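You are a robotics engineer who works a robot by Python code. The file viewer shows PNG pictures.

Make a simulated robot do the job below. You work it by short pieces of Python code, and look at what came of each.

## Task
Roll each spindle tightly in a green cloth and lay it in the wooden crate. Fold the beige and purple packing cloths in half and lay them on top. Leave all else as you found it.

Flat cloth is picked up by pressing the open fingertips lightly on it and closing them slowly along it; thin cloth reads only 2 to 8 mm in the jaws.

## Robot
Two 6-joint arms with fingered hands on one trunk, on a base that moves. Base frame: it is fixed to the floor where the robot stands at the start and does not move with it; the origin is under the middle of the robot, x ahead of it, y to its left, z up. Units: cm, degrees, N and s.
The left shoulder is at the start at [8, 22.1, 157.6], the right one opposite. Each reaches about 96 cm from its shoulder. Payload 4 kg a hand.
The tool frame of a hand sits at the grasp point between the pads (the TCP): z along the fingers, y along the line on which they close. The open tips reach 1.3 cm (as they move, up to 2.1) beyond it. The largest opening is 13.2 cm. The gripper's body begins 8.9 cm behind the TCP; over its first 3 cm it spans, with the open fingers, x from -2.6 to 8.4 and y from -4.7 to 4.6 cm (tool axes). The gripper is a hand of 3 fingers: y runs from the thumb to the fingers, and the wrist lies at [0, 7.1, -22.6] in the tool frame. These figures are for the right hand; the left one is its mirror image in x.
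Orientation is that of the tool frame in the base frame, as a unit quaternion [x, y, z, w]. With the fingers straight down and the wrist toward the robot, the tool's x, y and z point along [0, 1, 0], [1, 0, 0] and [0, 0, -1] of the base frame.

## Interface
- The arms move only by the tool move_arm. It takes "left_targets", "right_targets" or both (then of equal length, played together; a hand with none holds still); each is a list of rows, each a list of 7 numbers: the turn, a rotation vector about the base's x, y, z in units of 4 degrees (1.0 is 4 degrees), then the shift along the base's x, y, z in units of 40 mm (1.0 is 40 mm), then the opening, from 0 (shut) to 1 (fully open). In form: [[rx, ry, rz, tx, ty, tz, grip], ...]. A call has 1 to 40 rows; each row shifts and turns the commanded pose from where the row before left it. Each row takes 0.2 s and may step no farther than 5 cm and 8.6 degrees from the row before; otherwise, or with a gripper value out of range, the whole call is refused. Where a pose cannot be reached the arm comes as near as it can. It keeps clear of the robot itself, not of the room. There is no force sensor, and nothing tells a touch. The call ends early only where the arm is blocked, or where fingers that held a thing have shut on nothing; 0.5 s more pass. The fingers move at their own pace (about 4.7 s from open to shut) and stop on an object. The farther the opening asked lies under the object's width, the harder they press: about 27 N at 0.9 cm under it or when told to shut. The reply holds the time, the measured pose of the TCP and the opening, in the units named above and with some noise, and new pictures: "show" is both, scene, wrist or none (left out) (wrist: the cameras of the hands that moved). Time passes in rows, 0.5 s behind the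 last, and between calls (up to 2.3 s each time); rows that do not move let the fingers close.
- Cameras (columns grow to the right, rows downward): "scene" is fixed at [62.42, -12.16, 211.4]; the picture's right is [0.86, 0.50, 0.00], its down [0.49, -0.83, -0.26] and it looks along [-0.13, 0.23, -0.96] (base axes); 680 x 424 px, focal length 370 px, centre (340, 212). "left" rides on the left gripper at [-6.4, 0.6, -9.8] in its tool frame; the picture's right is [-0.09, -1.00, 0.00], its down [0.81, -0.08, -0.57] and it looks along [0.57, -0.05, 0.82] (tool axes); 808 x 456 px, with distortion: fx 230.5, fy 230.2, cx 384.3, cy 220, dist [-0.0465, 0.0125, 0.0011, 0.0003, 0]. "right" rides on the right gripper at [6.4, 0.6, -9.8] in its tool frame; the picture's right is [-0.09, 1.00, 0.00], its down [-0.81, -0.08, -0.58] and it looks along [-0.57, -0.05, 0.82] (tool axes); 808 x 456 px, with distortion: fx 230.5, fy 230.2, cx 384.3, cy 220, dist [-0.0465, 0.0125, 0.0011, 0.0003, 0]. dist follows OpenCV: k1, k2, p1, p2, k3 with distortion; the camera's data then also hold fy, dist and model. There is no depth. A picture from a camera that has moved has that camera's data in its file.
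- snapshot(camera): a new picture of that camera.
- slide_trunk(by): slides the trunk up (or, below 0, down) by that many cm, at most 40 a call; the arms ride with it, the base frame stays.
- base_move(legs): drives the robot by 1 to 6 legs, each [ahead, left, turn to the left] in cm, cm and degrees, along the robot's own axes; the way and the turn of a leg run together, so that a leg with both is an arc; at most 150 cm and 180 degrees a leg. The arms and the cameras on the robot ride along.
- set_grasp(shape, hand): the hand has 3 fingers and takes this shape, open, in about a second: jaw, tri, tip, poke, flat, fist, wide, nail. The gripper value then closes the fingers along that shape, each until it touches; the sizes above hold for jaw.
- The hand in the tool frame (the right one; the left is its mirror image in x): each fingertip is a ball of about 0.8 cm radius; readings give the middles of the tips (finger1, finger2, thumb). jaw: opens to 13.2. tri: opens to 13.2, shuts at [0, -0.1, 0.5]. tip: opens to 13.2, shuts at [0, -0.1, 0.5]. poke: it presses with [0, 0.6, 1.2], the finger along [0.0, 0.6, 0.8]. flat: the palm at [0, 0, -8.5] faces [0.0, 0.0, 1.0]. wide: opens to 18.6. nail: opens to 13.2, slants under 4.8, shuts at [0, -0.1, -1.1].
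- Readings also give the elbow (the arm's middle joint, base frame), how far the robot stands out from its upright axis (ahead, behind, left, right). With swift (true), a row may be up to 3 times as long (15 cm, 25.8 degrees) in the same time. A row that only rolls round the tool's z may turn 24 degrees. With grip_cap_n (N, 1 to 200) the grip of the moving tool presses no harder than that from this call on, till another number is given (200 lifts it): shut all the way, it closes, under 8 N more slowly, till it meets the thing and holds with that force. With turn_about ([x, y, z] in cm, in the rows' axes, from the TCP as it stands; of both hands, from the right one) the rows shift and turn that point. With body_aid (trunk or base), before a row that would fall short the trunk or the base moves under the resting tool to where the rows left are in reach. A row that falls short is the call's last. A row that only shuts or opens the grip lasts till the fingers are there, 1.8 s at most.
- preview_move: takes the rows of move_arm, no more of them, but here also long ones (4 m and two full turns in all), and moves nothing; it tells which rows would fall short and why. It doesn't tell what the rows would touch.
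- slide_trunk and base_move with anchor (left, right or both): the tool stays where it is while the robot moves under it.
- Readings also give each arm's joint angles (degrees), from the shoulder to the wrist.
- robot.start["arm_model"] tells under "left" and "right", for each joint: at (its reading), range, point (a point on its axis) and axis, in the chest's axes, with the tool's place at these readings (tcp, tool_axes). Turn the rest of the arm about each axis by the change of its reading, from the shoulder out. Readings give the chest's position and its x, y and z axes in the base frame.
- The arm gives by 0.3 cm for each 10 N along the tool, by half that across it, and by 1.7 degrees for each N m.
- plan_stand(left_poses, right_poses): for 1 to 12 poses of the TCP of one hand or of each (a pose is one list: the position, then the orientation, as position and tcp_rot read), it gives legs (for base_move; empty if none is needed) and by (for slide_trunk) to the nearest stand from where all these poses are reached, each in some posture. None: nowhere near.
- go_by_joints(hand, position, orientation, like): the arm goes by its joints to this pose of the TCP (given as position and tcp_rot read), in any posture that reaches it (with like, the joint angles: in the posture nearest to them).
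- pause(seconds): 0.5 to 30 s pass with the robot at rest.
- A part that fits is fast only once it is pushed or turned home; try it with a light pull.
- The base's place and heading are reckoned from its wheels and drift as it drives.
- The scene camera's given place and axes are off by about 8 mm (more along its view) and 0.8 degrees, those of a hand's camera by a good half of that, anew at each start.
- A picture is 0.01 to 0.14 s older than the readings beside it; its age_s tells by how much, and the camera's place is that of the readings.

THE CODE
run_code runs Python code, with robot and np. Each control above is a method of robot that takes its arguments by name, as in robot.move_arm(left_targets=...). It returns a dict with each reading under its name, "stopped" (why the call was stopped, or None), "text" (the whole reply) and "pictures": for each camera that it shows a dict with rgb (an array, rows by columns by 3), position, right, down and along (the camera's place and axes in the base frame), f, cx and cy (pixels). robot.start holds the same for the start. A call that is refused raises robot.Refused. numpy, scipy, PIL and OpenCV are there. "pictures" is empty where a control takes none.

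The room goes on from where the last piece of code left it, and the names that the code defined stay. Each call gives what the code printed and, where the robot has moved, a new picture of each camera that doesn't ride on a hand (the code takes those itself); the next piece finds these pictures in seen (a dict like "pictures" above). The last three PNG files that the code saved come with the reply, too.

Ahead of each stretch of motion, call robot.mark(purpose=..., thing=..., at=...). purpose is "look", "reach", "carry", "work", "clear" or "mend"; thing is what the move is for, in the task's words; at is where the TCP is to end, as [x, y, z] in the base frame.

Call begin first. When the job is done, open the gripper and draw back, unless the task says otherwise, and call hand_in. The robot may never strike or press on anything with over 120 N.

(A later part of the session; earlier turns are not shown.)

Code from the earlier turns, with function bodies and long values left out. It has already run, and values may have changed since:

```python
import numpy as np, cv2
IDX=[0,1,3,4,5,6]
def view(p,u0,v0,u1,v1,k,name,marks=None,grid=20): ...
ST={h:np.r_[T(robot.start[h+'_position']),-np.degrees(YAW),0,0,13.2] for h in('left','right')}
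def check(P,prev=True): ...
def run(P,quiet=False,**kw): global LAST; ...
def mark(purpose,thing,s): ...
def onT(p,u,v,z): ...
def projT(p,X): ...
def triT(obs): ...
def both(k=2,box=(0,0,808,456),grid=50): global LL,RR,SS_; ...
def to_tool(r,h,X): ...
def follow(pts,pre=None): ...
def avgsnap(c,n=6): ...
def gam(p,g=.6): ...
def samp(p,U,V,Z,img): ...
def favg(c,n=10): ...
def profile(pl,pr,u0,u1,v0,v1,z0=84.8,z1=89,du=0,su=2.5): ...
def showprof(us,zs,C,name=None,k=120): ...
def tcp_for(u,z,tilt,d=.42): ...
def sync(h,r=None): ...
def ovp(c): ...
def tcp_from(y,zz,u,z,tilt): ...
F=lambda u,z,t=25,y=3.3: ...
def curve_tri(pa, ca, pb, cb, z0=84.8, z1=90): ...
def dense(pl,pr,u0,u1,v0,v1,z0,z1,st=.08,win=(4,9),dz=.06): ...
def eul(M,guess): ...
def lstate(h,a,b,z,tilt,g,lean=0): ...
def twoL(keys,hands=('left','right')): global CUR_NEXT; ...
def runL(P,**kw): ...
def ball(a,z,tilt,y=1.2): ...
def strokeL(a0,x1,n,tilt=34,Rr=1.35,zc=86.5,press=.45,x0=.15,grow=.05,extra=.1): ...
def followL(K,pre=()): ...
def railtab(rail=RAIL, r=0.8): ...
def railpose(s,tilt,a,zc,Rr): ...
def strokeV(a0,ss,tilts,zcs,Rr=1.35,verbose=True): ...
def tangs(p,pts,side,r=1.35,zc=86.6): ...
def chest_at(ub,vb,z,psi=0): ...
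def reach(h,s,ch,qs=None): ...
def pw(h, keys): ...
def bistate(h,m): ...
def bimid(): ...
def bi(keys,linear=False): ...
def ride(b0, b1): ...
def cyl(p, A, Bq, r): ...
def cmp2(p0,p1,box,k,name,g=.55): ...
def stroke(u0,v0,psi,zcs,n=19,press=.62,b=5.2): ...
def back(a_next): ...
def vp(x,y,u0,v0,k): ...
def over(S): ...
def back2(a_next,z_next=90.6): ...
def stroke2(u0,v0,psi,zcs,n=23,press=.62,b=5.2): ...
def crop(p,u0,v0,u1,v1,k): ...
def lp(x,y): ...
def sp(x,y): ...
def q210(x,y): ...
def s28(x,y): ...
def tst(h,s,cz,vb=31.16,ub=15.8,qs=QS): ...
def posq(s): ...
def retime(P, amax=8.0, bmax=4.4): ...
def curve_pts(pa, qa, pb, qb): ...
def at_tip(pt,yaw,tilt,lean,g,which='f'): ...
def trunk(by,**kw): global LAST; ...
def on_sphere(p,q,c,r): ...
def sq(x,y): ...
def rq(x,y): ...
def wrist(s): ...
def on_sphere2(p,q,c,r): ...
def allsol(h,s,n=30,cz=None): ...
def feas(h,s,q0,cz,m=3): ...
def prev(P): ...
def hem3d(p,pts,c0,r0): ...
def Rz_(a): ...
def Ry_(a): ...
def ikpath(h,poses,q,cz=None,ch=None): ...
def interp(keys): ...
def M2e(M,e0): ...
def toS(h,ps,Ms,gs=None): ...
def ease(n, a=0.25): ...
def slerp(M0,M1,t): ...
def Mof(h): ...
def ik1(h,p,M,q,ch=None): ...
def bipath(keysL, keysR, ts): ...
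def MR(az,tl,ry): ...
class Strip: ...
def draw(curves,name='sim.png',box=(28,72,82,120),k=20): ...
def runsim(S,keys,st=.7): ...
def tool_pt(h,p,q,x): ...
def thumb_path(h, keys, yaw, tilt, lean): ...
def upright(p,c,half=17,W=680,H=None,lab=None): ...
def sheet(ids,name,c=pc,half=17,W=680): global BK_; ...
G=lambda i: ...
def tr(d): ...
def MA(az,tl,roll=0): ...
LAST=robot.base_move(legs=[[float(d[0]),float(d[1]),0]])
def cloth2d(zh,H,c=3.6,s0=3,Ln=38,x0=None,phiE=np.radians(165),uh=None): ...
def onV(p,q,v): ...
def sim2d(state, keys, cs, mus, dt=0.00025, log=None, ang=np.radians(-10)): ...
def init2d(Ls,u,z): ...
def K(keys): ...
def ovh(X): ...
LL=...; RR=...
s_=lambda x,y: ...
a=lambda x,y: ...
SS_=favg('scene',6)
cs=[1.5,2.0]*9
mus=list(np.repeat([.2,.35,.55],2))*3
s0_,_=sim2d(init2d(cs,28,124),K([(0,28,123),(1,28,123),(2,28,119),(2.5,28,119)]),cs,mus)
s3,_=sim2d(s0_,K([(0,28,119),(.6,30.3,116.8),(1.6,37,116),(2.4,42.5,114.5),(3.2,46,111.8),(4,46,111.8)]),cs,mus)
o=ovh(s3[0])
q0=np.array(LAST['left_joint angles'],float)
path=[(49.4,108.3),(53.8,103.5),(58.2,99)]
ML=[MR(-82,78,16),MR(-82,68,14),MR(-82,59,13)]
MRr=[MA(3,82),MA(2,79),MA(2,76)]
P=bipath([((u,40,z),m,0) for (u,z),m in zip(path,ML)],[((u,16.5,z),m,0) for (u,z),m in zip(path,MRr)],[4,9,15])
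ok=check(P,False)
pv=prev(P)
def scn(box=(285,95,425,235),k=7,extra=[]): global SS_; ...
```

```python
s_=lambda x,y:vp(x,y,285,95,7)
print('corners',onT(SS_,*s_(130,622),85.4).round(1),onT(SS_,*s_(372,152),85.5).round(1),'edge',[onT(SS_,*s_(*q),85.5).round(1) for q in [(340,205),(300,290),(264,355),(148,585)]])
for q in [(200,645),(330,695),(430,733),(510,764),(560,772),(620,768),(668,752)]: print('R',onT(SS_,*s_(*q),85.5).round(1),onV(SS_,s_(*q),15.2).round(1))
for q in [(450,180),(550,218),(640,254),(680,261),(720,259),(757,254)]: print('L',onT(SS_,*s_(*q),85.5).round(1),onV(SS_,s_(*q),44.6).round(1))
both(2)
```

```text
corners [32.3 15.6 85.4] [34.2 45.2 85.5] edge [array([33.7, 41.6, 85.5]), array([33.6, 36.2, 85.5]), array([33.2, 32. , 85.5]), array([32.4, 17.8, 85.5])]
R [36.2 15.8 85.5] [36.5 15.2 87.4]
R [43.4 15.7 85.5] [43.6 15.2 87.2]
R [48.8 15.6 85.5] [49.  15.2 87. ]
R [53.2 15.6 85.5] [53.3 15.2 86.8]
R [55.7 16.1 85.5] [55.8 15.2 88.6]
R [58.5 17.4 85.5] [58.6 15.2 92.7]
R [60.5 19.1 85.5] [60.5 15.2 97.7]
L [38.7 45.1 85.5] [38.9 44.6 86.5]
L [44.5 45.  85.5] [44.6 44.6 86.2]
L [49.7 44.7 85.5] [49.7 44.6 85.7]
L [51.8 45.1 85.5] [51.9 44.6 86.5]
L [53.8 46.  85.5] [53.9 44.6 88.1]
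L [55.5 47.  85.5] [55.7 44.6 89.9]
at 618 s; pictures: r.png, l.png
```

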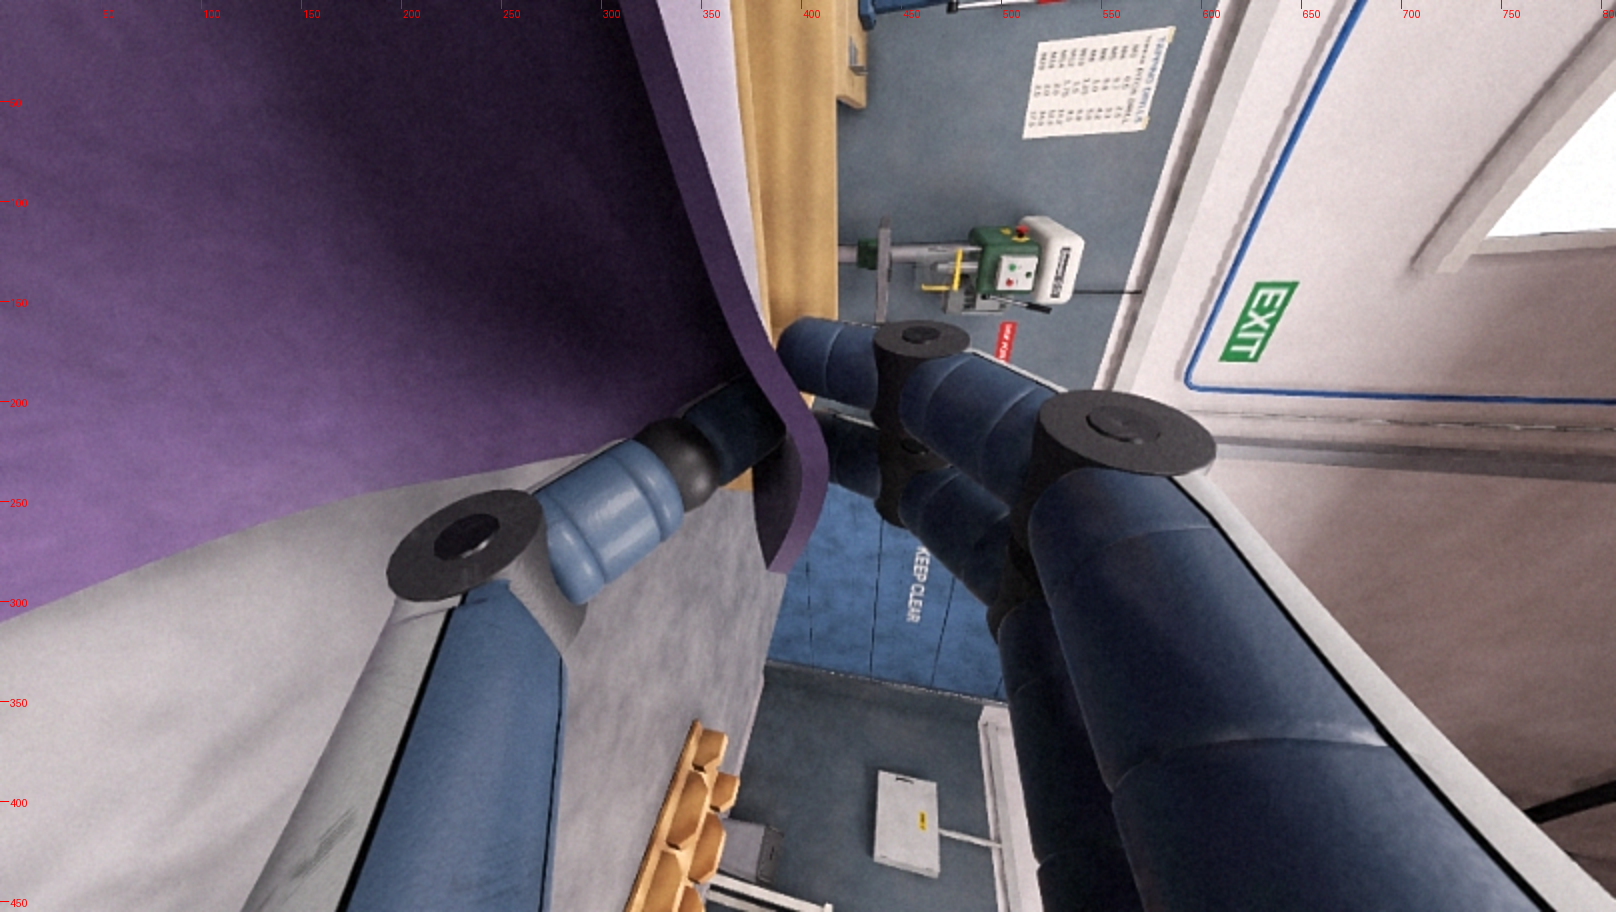

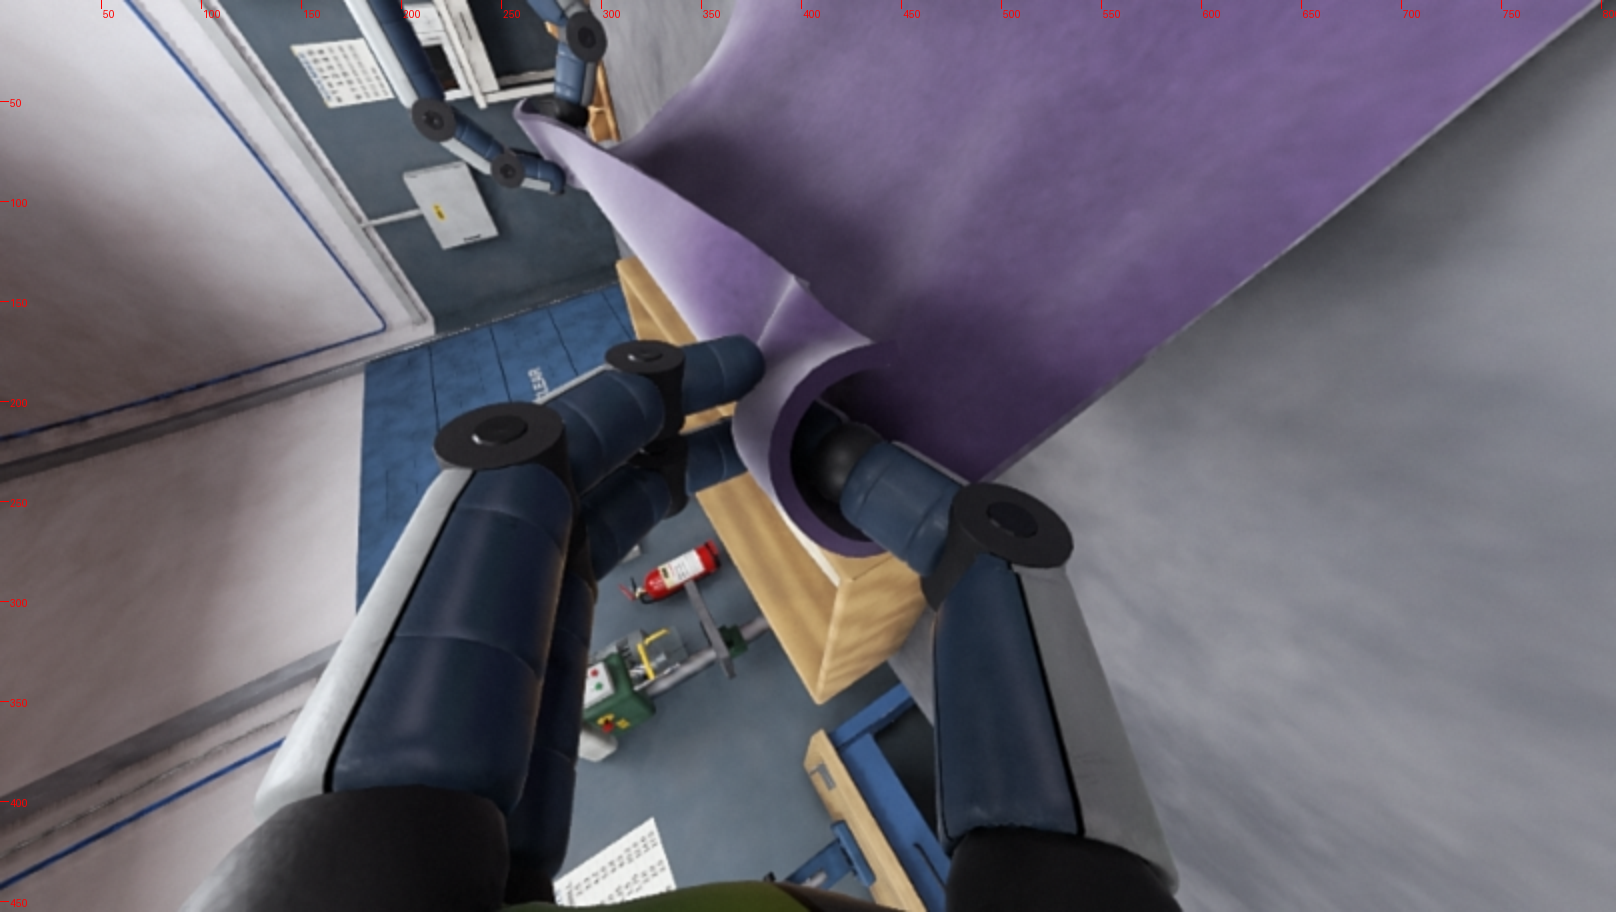

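```python
KL=[((53,40.6,101),MR(-83,60,14),0),((45.5,41.5,97),MR(-84,54,12),0),((39.6,42.2,90.6),MR(-85,46,6),0)]
KR=[((52.4,17.1,101.3),MA(1,74),0),((44,17.9,97),MA(0,64),0),((37.6,18.3,90.6),MA(0,54),0)]
P=bipath(KL,KR,[6,12,19])
ok=check(P,False);pv=prev(P);print(pv)
if ok and 'every row' in pv[0]:
    mark('work','purple packing cloth: fold in half',[35,18.2,87.2])
    run(P);scn();both(2)
```

```text
left 19 rows, max turn 1.8, max shift 1.9
left ik err max 0.00 at 2 min [  2.   3.  44.   7. -74. -97.] max [  5.  31.  78.  23. -63. -90.] step [0. 2. 4. 2. 2. 1.] end [  2.   3.  76.   7. -73. -90.]
right 19 rows, max turn 2.0, max shift 2.1
right ik err max 0.00 at 17 min [-23. -13.  73. -10. -64.  14.] max [-11.   6.  94.  -6. -44.  26.] step [1. 2. 3. 1. 2. 1.] end [-23. -13.  90.  -6. -64.  26.]
['every row is in reach']
left cmd [ 39.6   42.2   90.6  -82.82  11.16 -45.77   0.  ] off [0.01 0.13 0.02] [ 0.1  0.  -0.1] w 0.66 tips [[-1.17, 0.83, 0.34], [1.22, 0.67, 0.33], [-0.05, -0.6, 0.15]] q [2.3, 2.9, 76.5, 6.5, -73.3, -90.1]
right cmd [37.6 18.3 90.6  0.  54.   0.   0. ] off [ 0.01  0.06 -0.1 ] [-0.1  0.3 -0.2] w 0.94 tips [[1.18, 0.86, 0.37], [-1.17, 0.94, 0.42], [0.02, -0.75, 0.06]] q [-23.0, -13.4, 90.2, -6.2, -64.3, 25.9]
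t 622.5 chest [-14.11, 27.47, 158.49] base [-14.31, 27.12, 9.6]
at 622 s; pictures: scene, s.png, r.png, l.png
```

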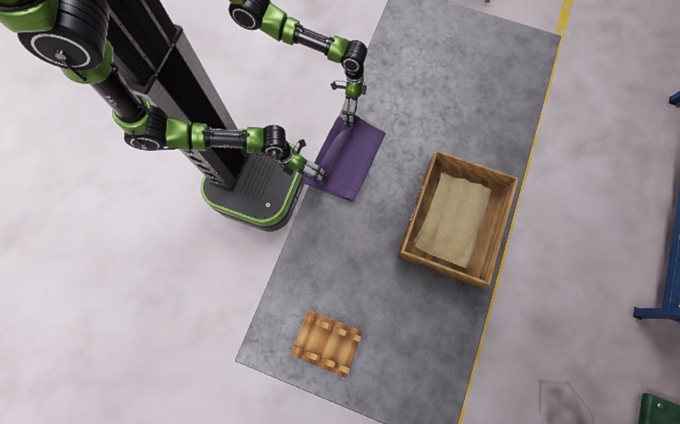

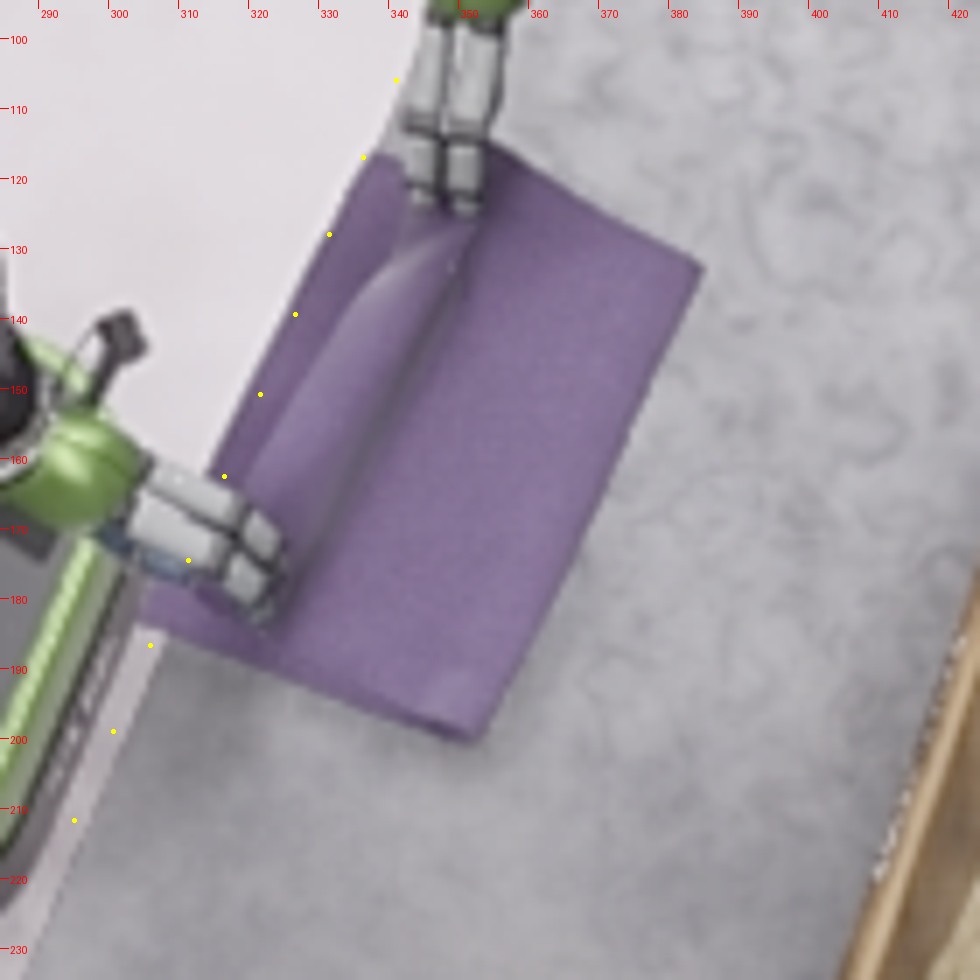

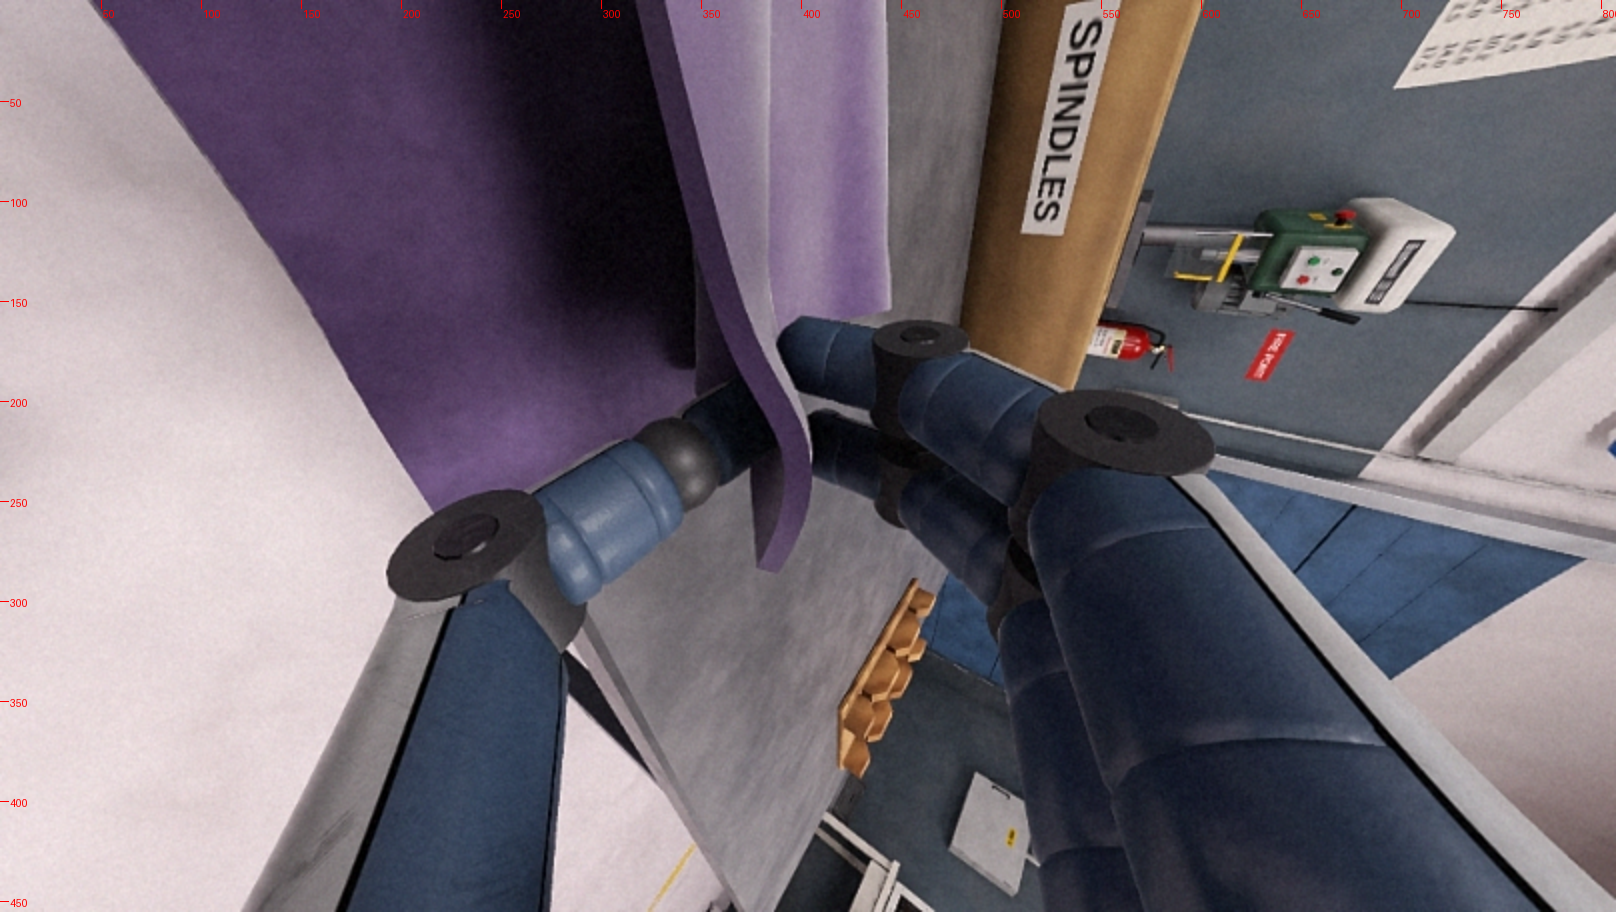

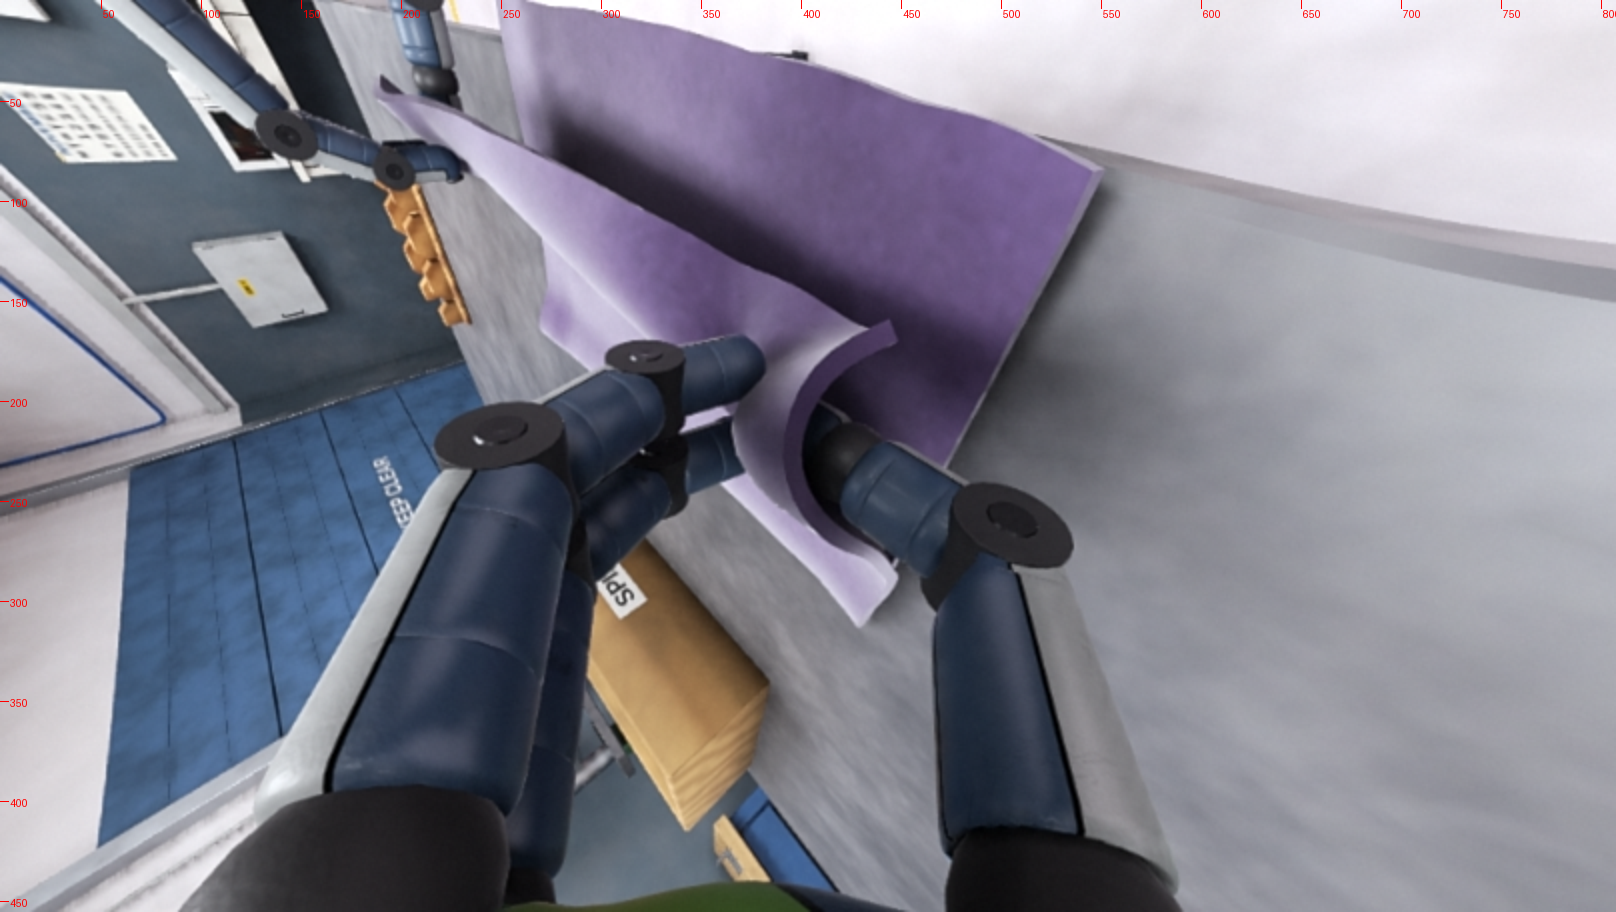

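```python
print('bottom L',onT(LL,550,84,85.55).round(2),onT(LL,472,233,85.55).round(2))
print('bottom edge L',[onT(LL,*q,85.55).round(1).tolist() for q in [(500,60),(450,47),(400,31),(350,16),(300,7),(262,0)]])
print('bottom edge R',[onT(RR,*q,85.55).round(1).tolist() for q in [(45,0),(100,72),(150,145),(200,228),(217,255)]],'hem',onT(RR,310,219,85.55).round(1),onT(RR,345,200,85.55).round(1))
print('top R',triT([(RR,383,284),(LL,191,38)]))
for r in (3.5,4,4.5): print('top L',on_sphere2(LL,(445,166),ST['left'][:3]+Mof('left')@[0,0,.3],r))
s_=lambda x,y:vp(x,y,285,95,7)
print('fold',onT(SS_,*s_(704,268),86.3).round(1),onT(SS_,*s_(478,740),86.5).round(1))
print('top hem');curve_pts(RR,[(372,195),(352,140),(336,70),(324,0)],LL,[(191,42),(230,56),(280,82),(330,108),(370,131),(410,152),(435,165)])
for h in ('left','right'):
    M=Mof(h);print(h,[(ST[h][:3]+M@t).round(2).tolist() for t in LAST[h+'_fingertips']])
```

```text
bottom L [33.75 45.72 85.55] [42.05 45.46 85.55]
bottom edge L [[33.3, 43.5, 85.6], [33.2, 41.0, 85.6], [32.9, 37.7, 85.6], [32.6, 33.3, 85.6], [32.4, 27.1, 85.6], [32.1, 20.1, 85.6]]
bottom edge R [[32.1, 25.3, 85.6], [32.1, 24.1, 85.6], [32.2, 22.2, 85.6], [32.0, 19.1, 85.6], [32.0, 17.7, 85.6]] hem [36.6 16.6 85.6] [39.3 16.4 85.6]
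top R (array([35.21, 16.46, 91.54]), [0.02, 0.02])
top L ('closest', np.float64(3.7), array([37.3, 43.8, 88.1]))
top L [array([36.6, 44.4, 89.3]), array([38.1, 43.1, 86.9])]
top L [array([36.2, 44.8, 90.1]), array([38.5, 42.7, 86.1])]
fold [53.2 44.8 86.3] [51.3 15.9 86.5]
top hem
[372 195] (array([35.49, 20.22, 91.36]), [0.0, 0.0]) 0.4
[352 140] (array([35.72, 21.75, 90.66]), [0.01, 0.01]) 0.8
[336  70] (array([35.74, 23.51, 90.46]), [0.0, 0.0]) 1.0
[324   0] (array([35.83, 24.9 , 90.35]), [0.0, 0.0]) 1.1
left [[38.47, 41.28, 90.84], [40.84, 41.61, 90.98], [39.58, 42.5, 90.06]]
right [[38.4, 19.48, 91.08], [38.49, 17.13, 91.11], [37.21, 18.32, 89.96]]
at 622 s; pictures: none, as the robot has not moved
```

```python
def th_key(h,pt,M,g=0):
    return (np.array(pt)-M@np.array(LAST[h+'_fingertips'][2]),M,g)
MLp=MR(-86,38,0);MRp=MA(0,43)
KL=[th_key('left',p,MLp) for p in [(37.7,43.1,87.4),(37.4,43.1,86.2),(34.4,43.1,86.2)]]
KR=[th_key('right',p,MRp) for p in [(35.9,18.65,87.5),(35.7,18.65,86.28),(34.4,18.65,86.28)]]
P=bipath(KL,KR,[5,8,15])
ok=check(P,False);pv=prev(P);print(pv);print(P['left'][:,:3].round(2).tolist())
if ok and 'every row' in pv[0]:
    run(P);scn();both(2)
```

```text
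left 15 rows, max turn 2.6, max shift 0.8
left ik err max 0.00 at 11 min [ -2.   1.  69.  -2. -76. -90.] max [  2.   6.  76.   7. -73. -85.] step [1. 1. 1. 2. 1. 1.] end [ -2.   1.  75.  -2. -76. -85.]
right 15 rows, max turn 2.7, max shift 0.7
right ik err max 0.00 at 7 min [-23. -13.  83.  -6. -73.  22.] max [-21.  -9.  90.  -1. -64.  26.] step [0. 1. 1. 1. 2. 1.] end [-22. -11.  85.  -1. -72.  23.]
['every row is in reach']
[[39.6, 42.2, 90.6], [39.44, 42.25, 90.41], [39.13, 42.35, 90.03], [38.67, 42.5, 89.44], [38.21, 42.64, 88.77], [37.88, 42.71, 88.16], [37.7, 42.72, 87.56], [37.6, 42.72, 86.94], [37.46, 42.72, 86.69], [37.19, 42.72, 86.69], [36.79, 42.72, 86.69], [36.28, 42.72, 86.69], [35.66, 42.72, 86.69], [35.06, 42.72, 86.69], [34.68, 42.72, 86.69], [34.48, 42.72, 86.69]]
left cmd [ 34.48  42.72  86.69 -84.93   3.12 -37.89   0.  ] off [0.08 0.12 0.02] [ 0.3 -0.1  0. ] w 0.7 tips [[-1.17, 0.83, 0.34], [1.22, 0.67, 0.33], [-0.05, -0.6, 0.15]] q [-1.5, 0.1, 75.8, -2.3, -75.8, -84.7]
right cmd [34.91 18.63 86.84  0.   43.    0.    0.  ] off [ 0.04  0.1  -0.05] [ 0.1 -0.1 -0. ] w 0.94 tips [[1.31, 0.76, 0.25], [-1.17, 0.94, 0.42], [0.02, -0.75, 0.06]] q [-22.7, -10.9, 85.4, -1.3, -71.6, 23.9]
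t 625.8 chest [-14.14, 27.47, 158.49] base [-14.31, 27.12, 9.6]
at 626 s; pictures: scene, s.png, r.png, l.png
```

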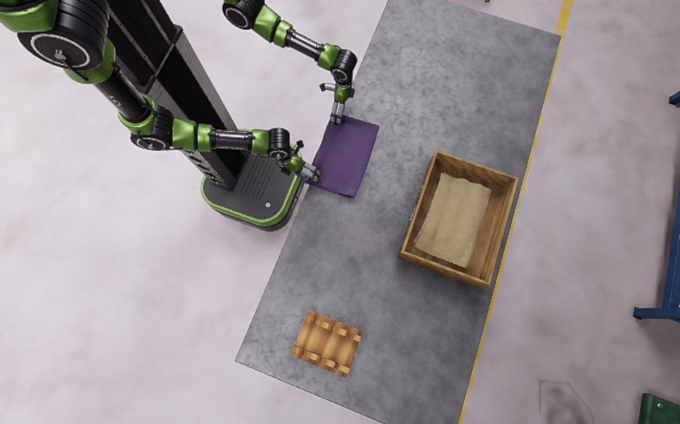

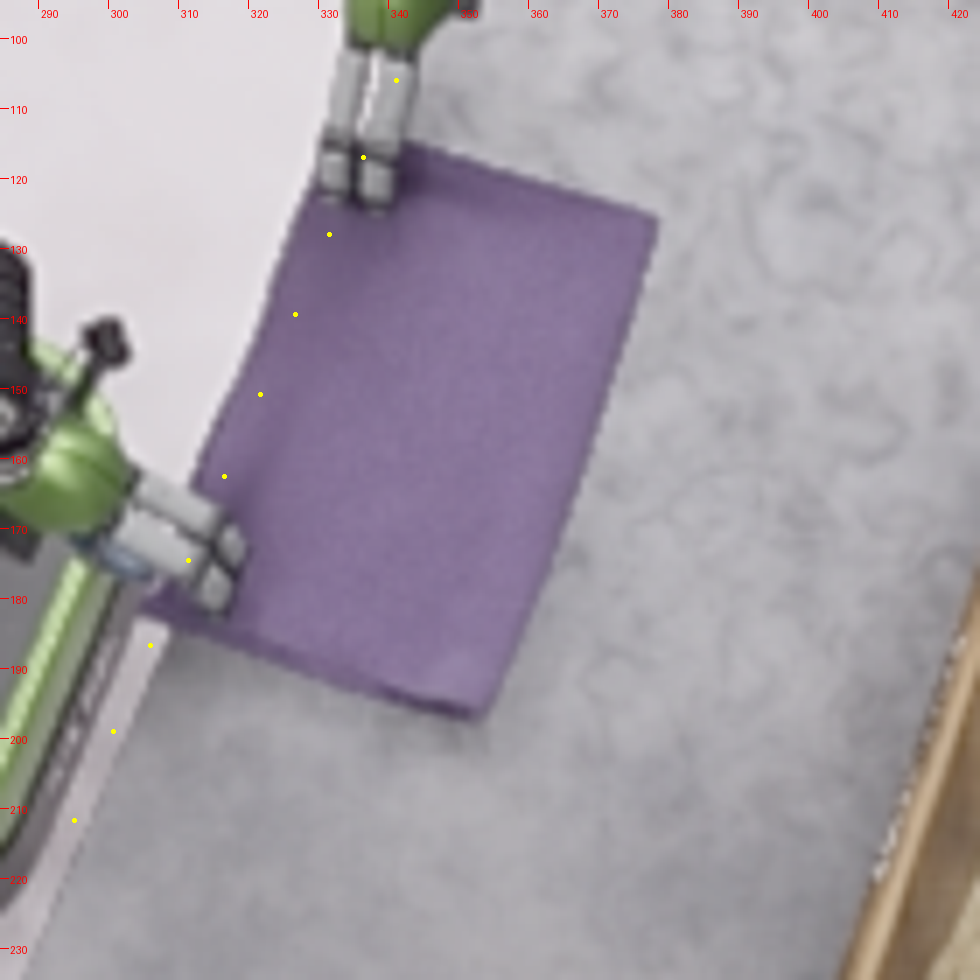

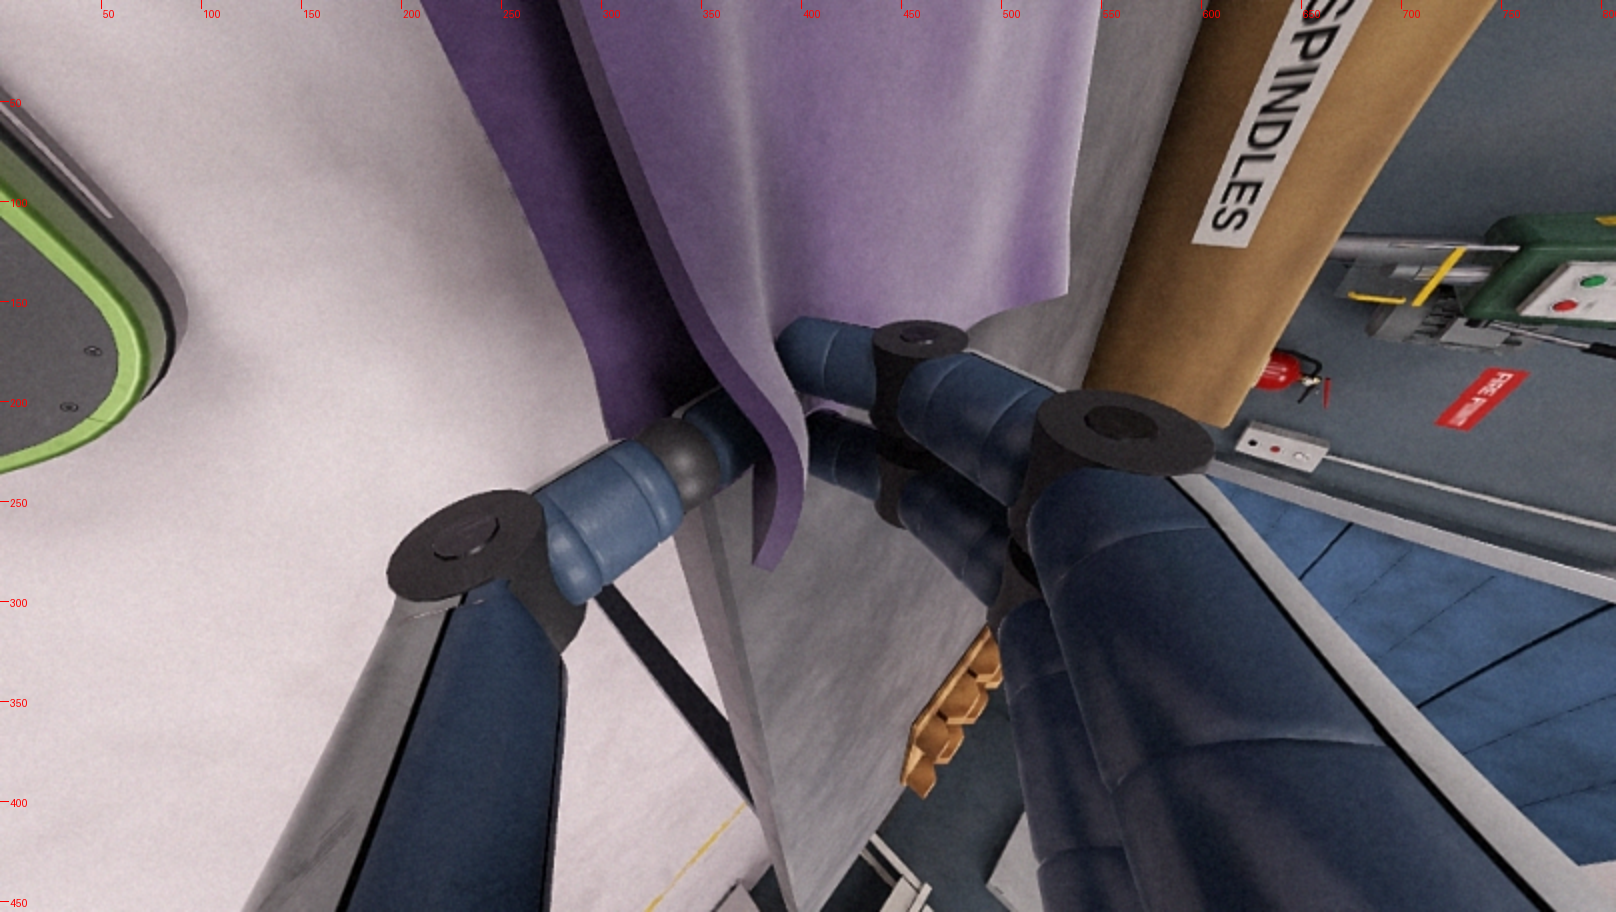

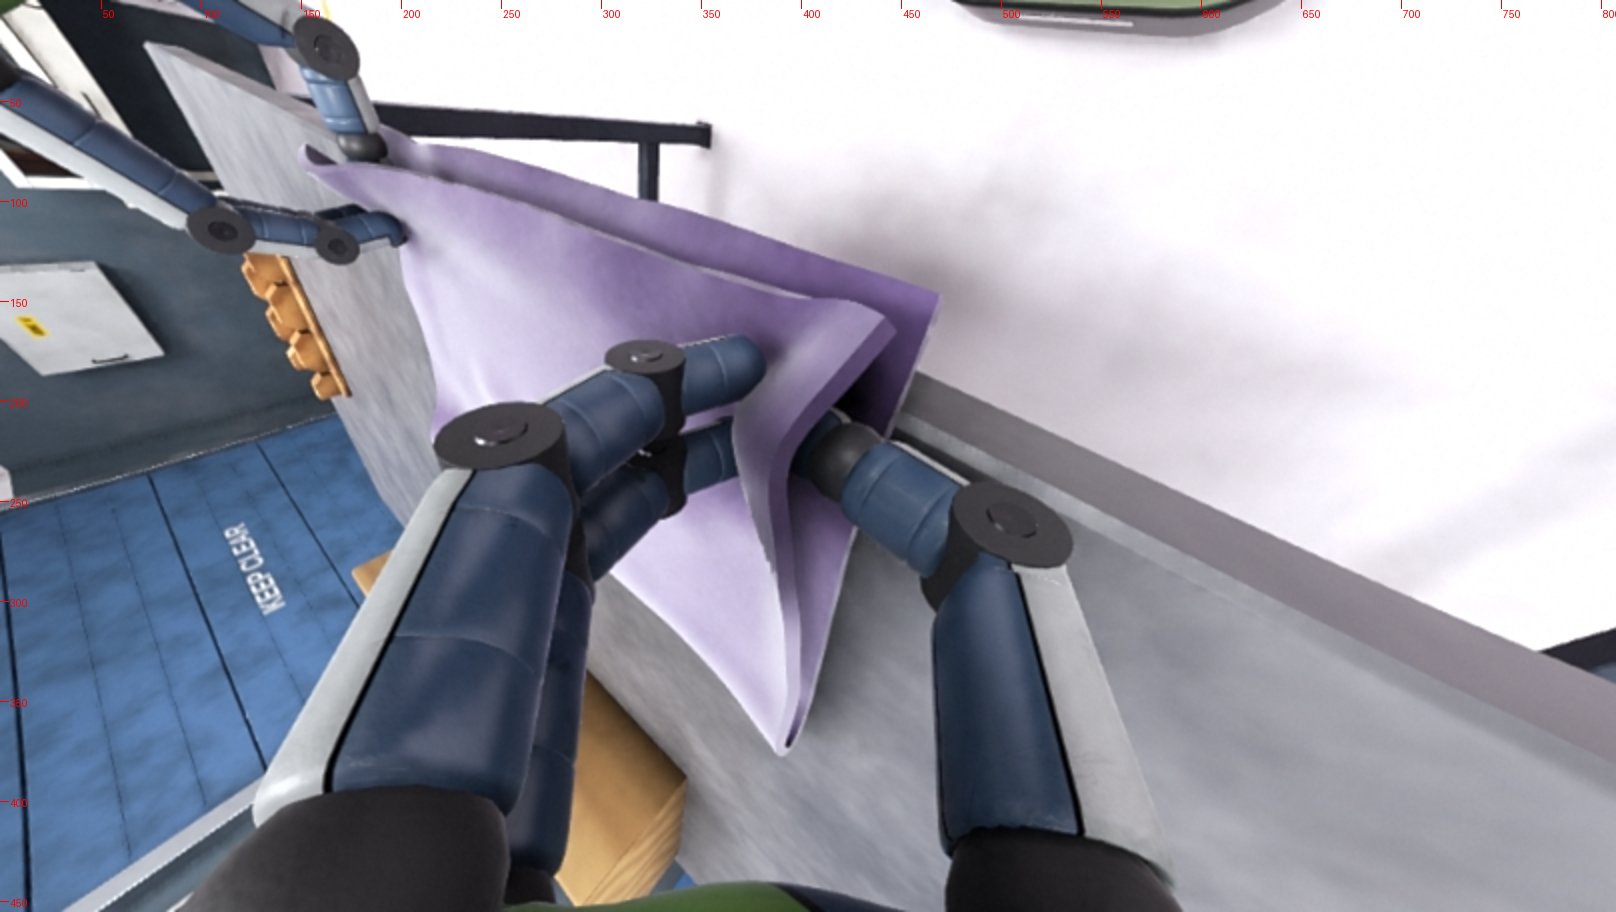

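```python
for z in (85.5,85.0): 
    print(z,'bottom L',onT(LL,469,147,z).round(2),[onT(LL,*q,z).round(1).tolist() for q in [(400,124),(350,109),(300,94),(250,77),(210,71),(190,62)]])
    print('   R',[onT(RR,*q,z).round(1).tolist() for q in [(210,0),(240,62),(270,124),(293,171),(304,218)]])
print('bottom edge tri');curve_pts(RR,[(210,0),(240,62),(270,124),(293,171),(304,218)],LL,[(190,62),(210,71),(235,73),(250,77),(300,94),(350,109)])
print('top R',triT([(RR,381,284),(LL,152,72)]))
print('top hem');curve_pts(RR,[(368,195),(335,140),(308,70),(283,0)],LL,[(155,78),(180,83),(230,92),(280,108),(330,126),(370,141),(405,149)])
s_=lambda x,y:vp(x,y,285,95,7)
print('fold',onT(SS_,*s_(658,218),86.3).round(1),onT(SS_,*s_(482,718),86.5).round(1),'scene edge',[onT(SS_,*s_(*q),85.5).round(1).tolist() for q in [(316,178),(285,250),(245,360),(190,480),(138,612)]])
print('left hem',[onT(LL,*q,85.5).round(1).tolist() for q in [(448,214),(425,272),(412,315),(400,360)]])
```

```text
85.5 bottom L [30.68 45.54 85.5 ] [[30.8, 42.3, 85.5], [30.9, 39.3, 85.5], [31.0, 35.2, 85.5], [31.1, 29.5, 85.5], [31.7, 22.6, 85.5], [31.6, 18.4, 85.5]]
   R [[31.2, 25.4, 85.5], [31.4, 24.3, 85.5], [31.6, 22.7, 85.5], [31.8, 21.2, 85.5], [31.6, 19.3, 85.5]]
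85.0 bottom L [30.83 45.41 85.  ] [[30.9, 42.0, 85.0], [31.0, 38.8, 85.0], [31.2, 34.5, 85.0], [31.2, 28.4, 85.0], [31.9, 21.2, 85.0], [31.8, 16.8, 85.0]]
   R [[31.4, 25.5, 85.0], [31.5, 24.3, 85.0], [31.7, 22.6, 85.0], [32.0, 21.0, 85.0], [31.8, 19.0, 85.0]]
bottom edge tri
[210   0] (array([31.42, 25.6 , 84.76]), [0.0, 0.0]) 2.0
[240  62] (array([31.57, 24.31, 84.84]), [0.0, 0.0]) 1.7
[270 124] (array([31.27, 22.9 , 86.53]), [0.0, 0.0]) 0.3
[293 171] (array([31.93, 21.  , 85.07]), [0.02, 0.02]) 0.9
[304 218] (array([31.56, 19.49, 85.76]), [0.0, 0.0]) 0.1
top R (array([32.76, 16.77, 88.2 ]), [0.0, 0.0])
top hem
[368 195] (array([32.77, 20.74, 88.19]), [0.0, 0.0]) 0.5
[335 140] (array([32.95, 22.05, 86.65]), [0.0, 0.0]) 1.3
[308  70] (array([32.83, 23.93, 86.19]), [0.0, 0.0]) 1.6
[283   0] (array([32.7 , 25.42, 85.98]), [0.0, 0.0]) 1.8
fold [50.  46.6 86.3] [51.1 17.  86.5] scene edge [[31.9, 42.6, 85.5], [31.9, 38.0, 85.5], [32.4, 31.3, 85.5], [32.2, 24.0, 85.5], [32.5, 16.3, 85.5]]
left hem [[33.8, 45.7, 85.5], [37.9, 45.7, 85.5], [42.1, 46.0, 85.5], [48.7, 46.5, 85.5]]
at 626 s; pictures: none, as the robot has not moved
```

```python
KL=[th_key('left',p,MLp) for p in [(34.4,43.1,86.2),(34.4,43.1,86.2),(34.4,43.1,86.22),(34.2,43.1,87.2),(33.3,43.0,87.2)]]
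KR=[th_key('right',p,MRp) for p in [(34.25,18.7,86.12),(33.75,18.75,85.98),(33.35,18.8,85.75),(33.0,18.9,86.9),(32.4,19.0,87.0)]]
P=bipath(KL,KR,[2,4,6,9,13])
ok=check(P,False);pv=prev(P);print(pv)
if ok and 'every row' in pv[0]:
    run(P);scn();both(2)
```

```text
left 13 rows, max turn 0.0, max shift 0.6
left ik err max 0.00 at 8 min [ -2.  -2.  75.  -2. -78. -85.] max [ -2.   1.  79.  -2. -76. -85.] step [0. 0. 2. 0. 1. 0.] end [ -2.  -2.  79.  -2. -78. -85.]
right 13 rows, max turn 0.0, max shift 0.7
right ik err max 0.00 at 8 min [-25. -13.  85.  -1. -73.  23.] max [-22. -10.  89.  -1. -71.  26.] step [0. 1. 2. 0. 1. 0.] end [-25. -13.  89.  -1. -73.  26.]
['every row is in reach']
left cmd [ 33.38  42.62  87.69 -84.93   3.12 -37.89   0.  ] off [ 0.05  0.13 -0.02] [ 0.2 -0.1  0. ] w 0.7 tips [[-1.17, 0.83, 0.34], [1.22, 0.67, 0.33], [-0.05, -0.6, 0.15]] q [-1.7, -2.2, 80.0, -2.3, -77.8, -84.6]
right cmd [32.91 18.98 87.56  0.   43.    0.    0.  ] off [ 0.04  0.06 -0.04] [ 0.1 -0.1 -0. ] w 0.82 tips [[1.13, 0.86, 0.43], [-1.17, 0.94, 0.42], [-0.03, -0.63, 0.07]] q [-25.0, -13.8, 89.2, -1.4, -72.6, 26.2]
t 628.9 chest [-14.14, 27.47, 158.49] base [-14.31, 27.12, 9.6]
at 629 s; pictures: scene, s.png, r.png, l.png
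```

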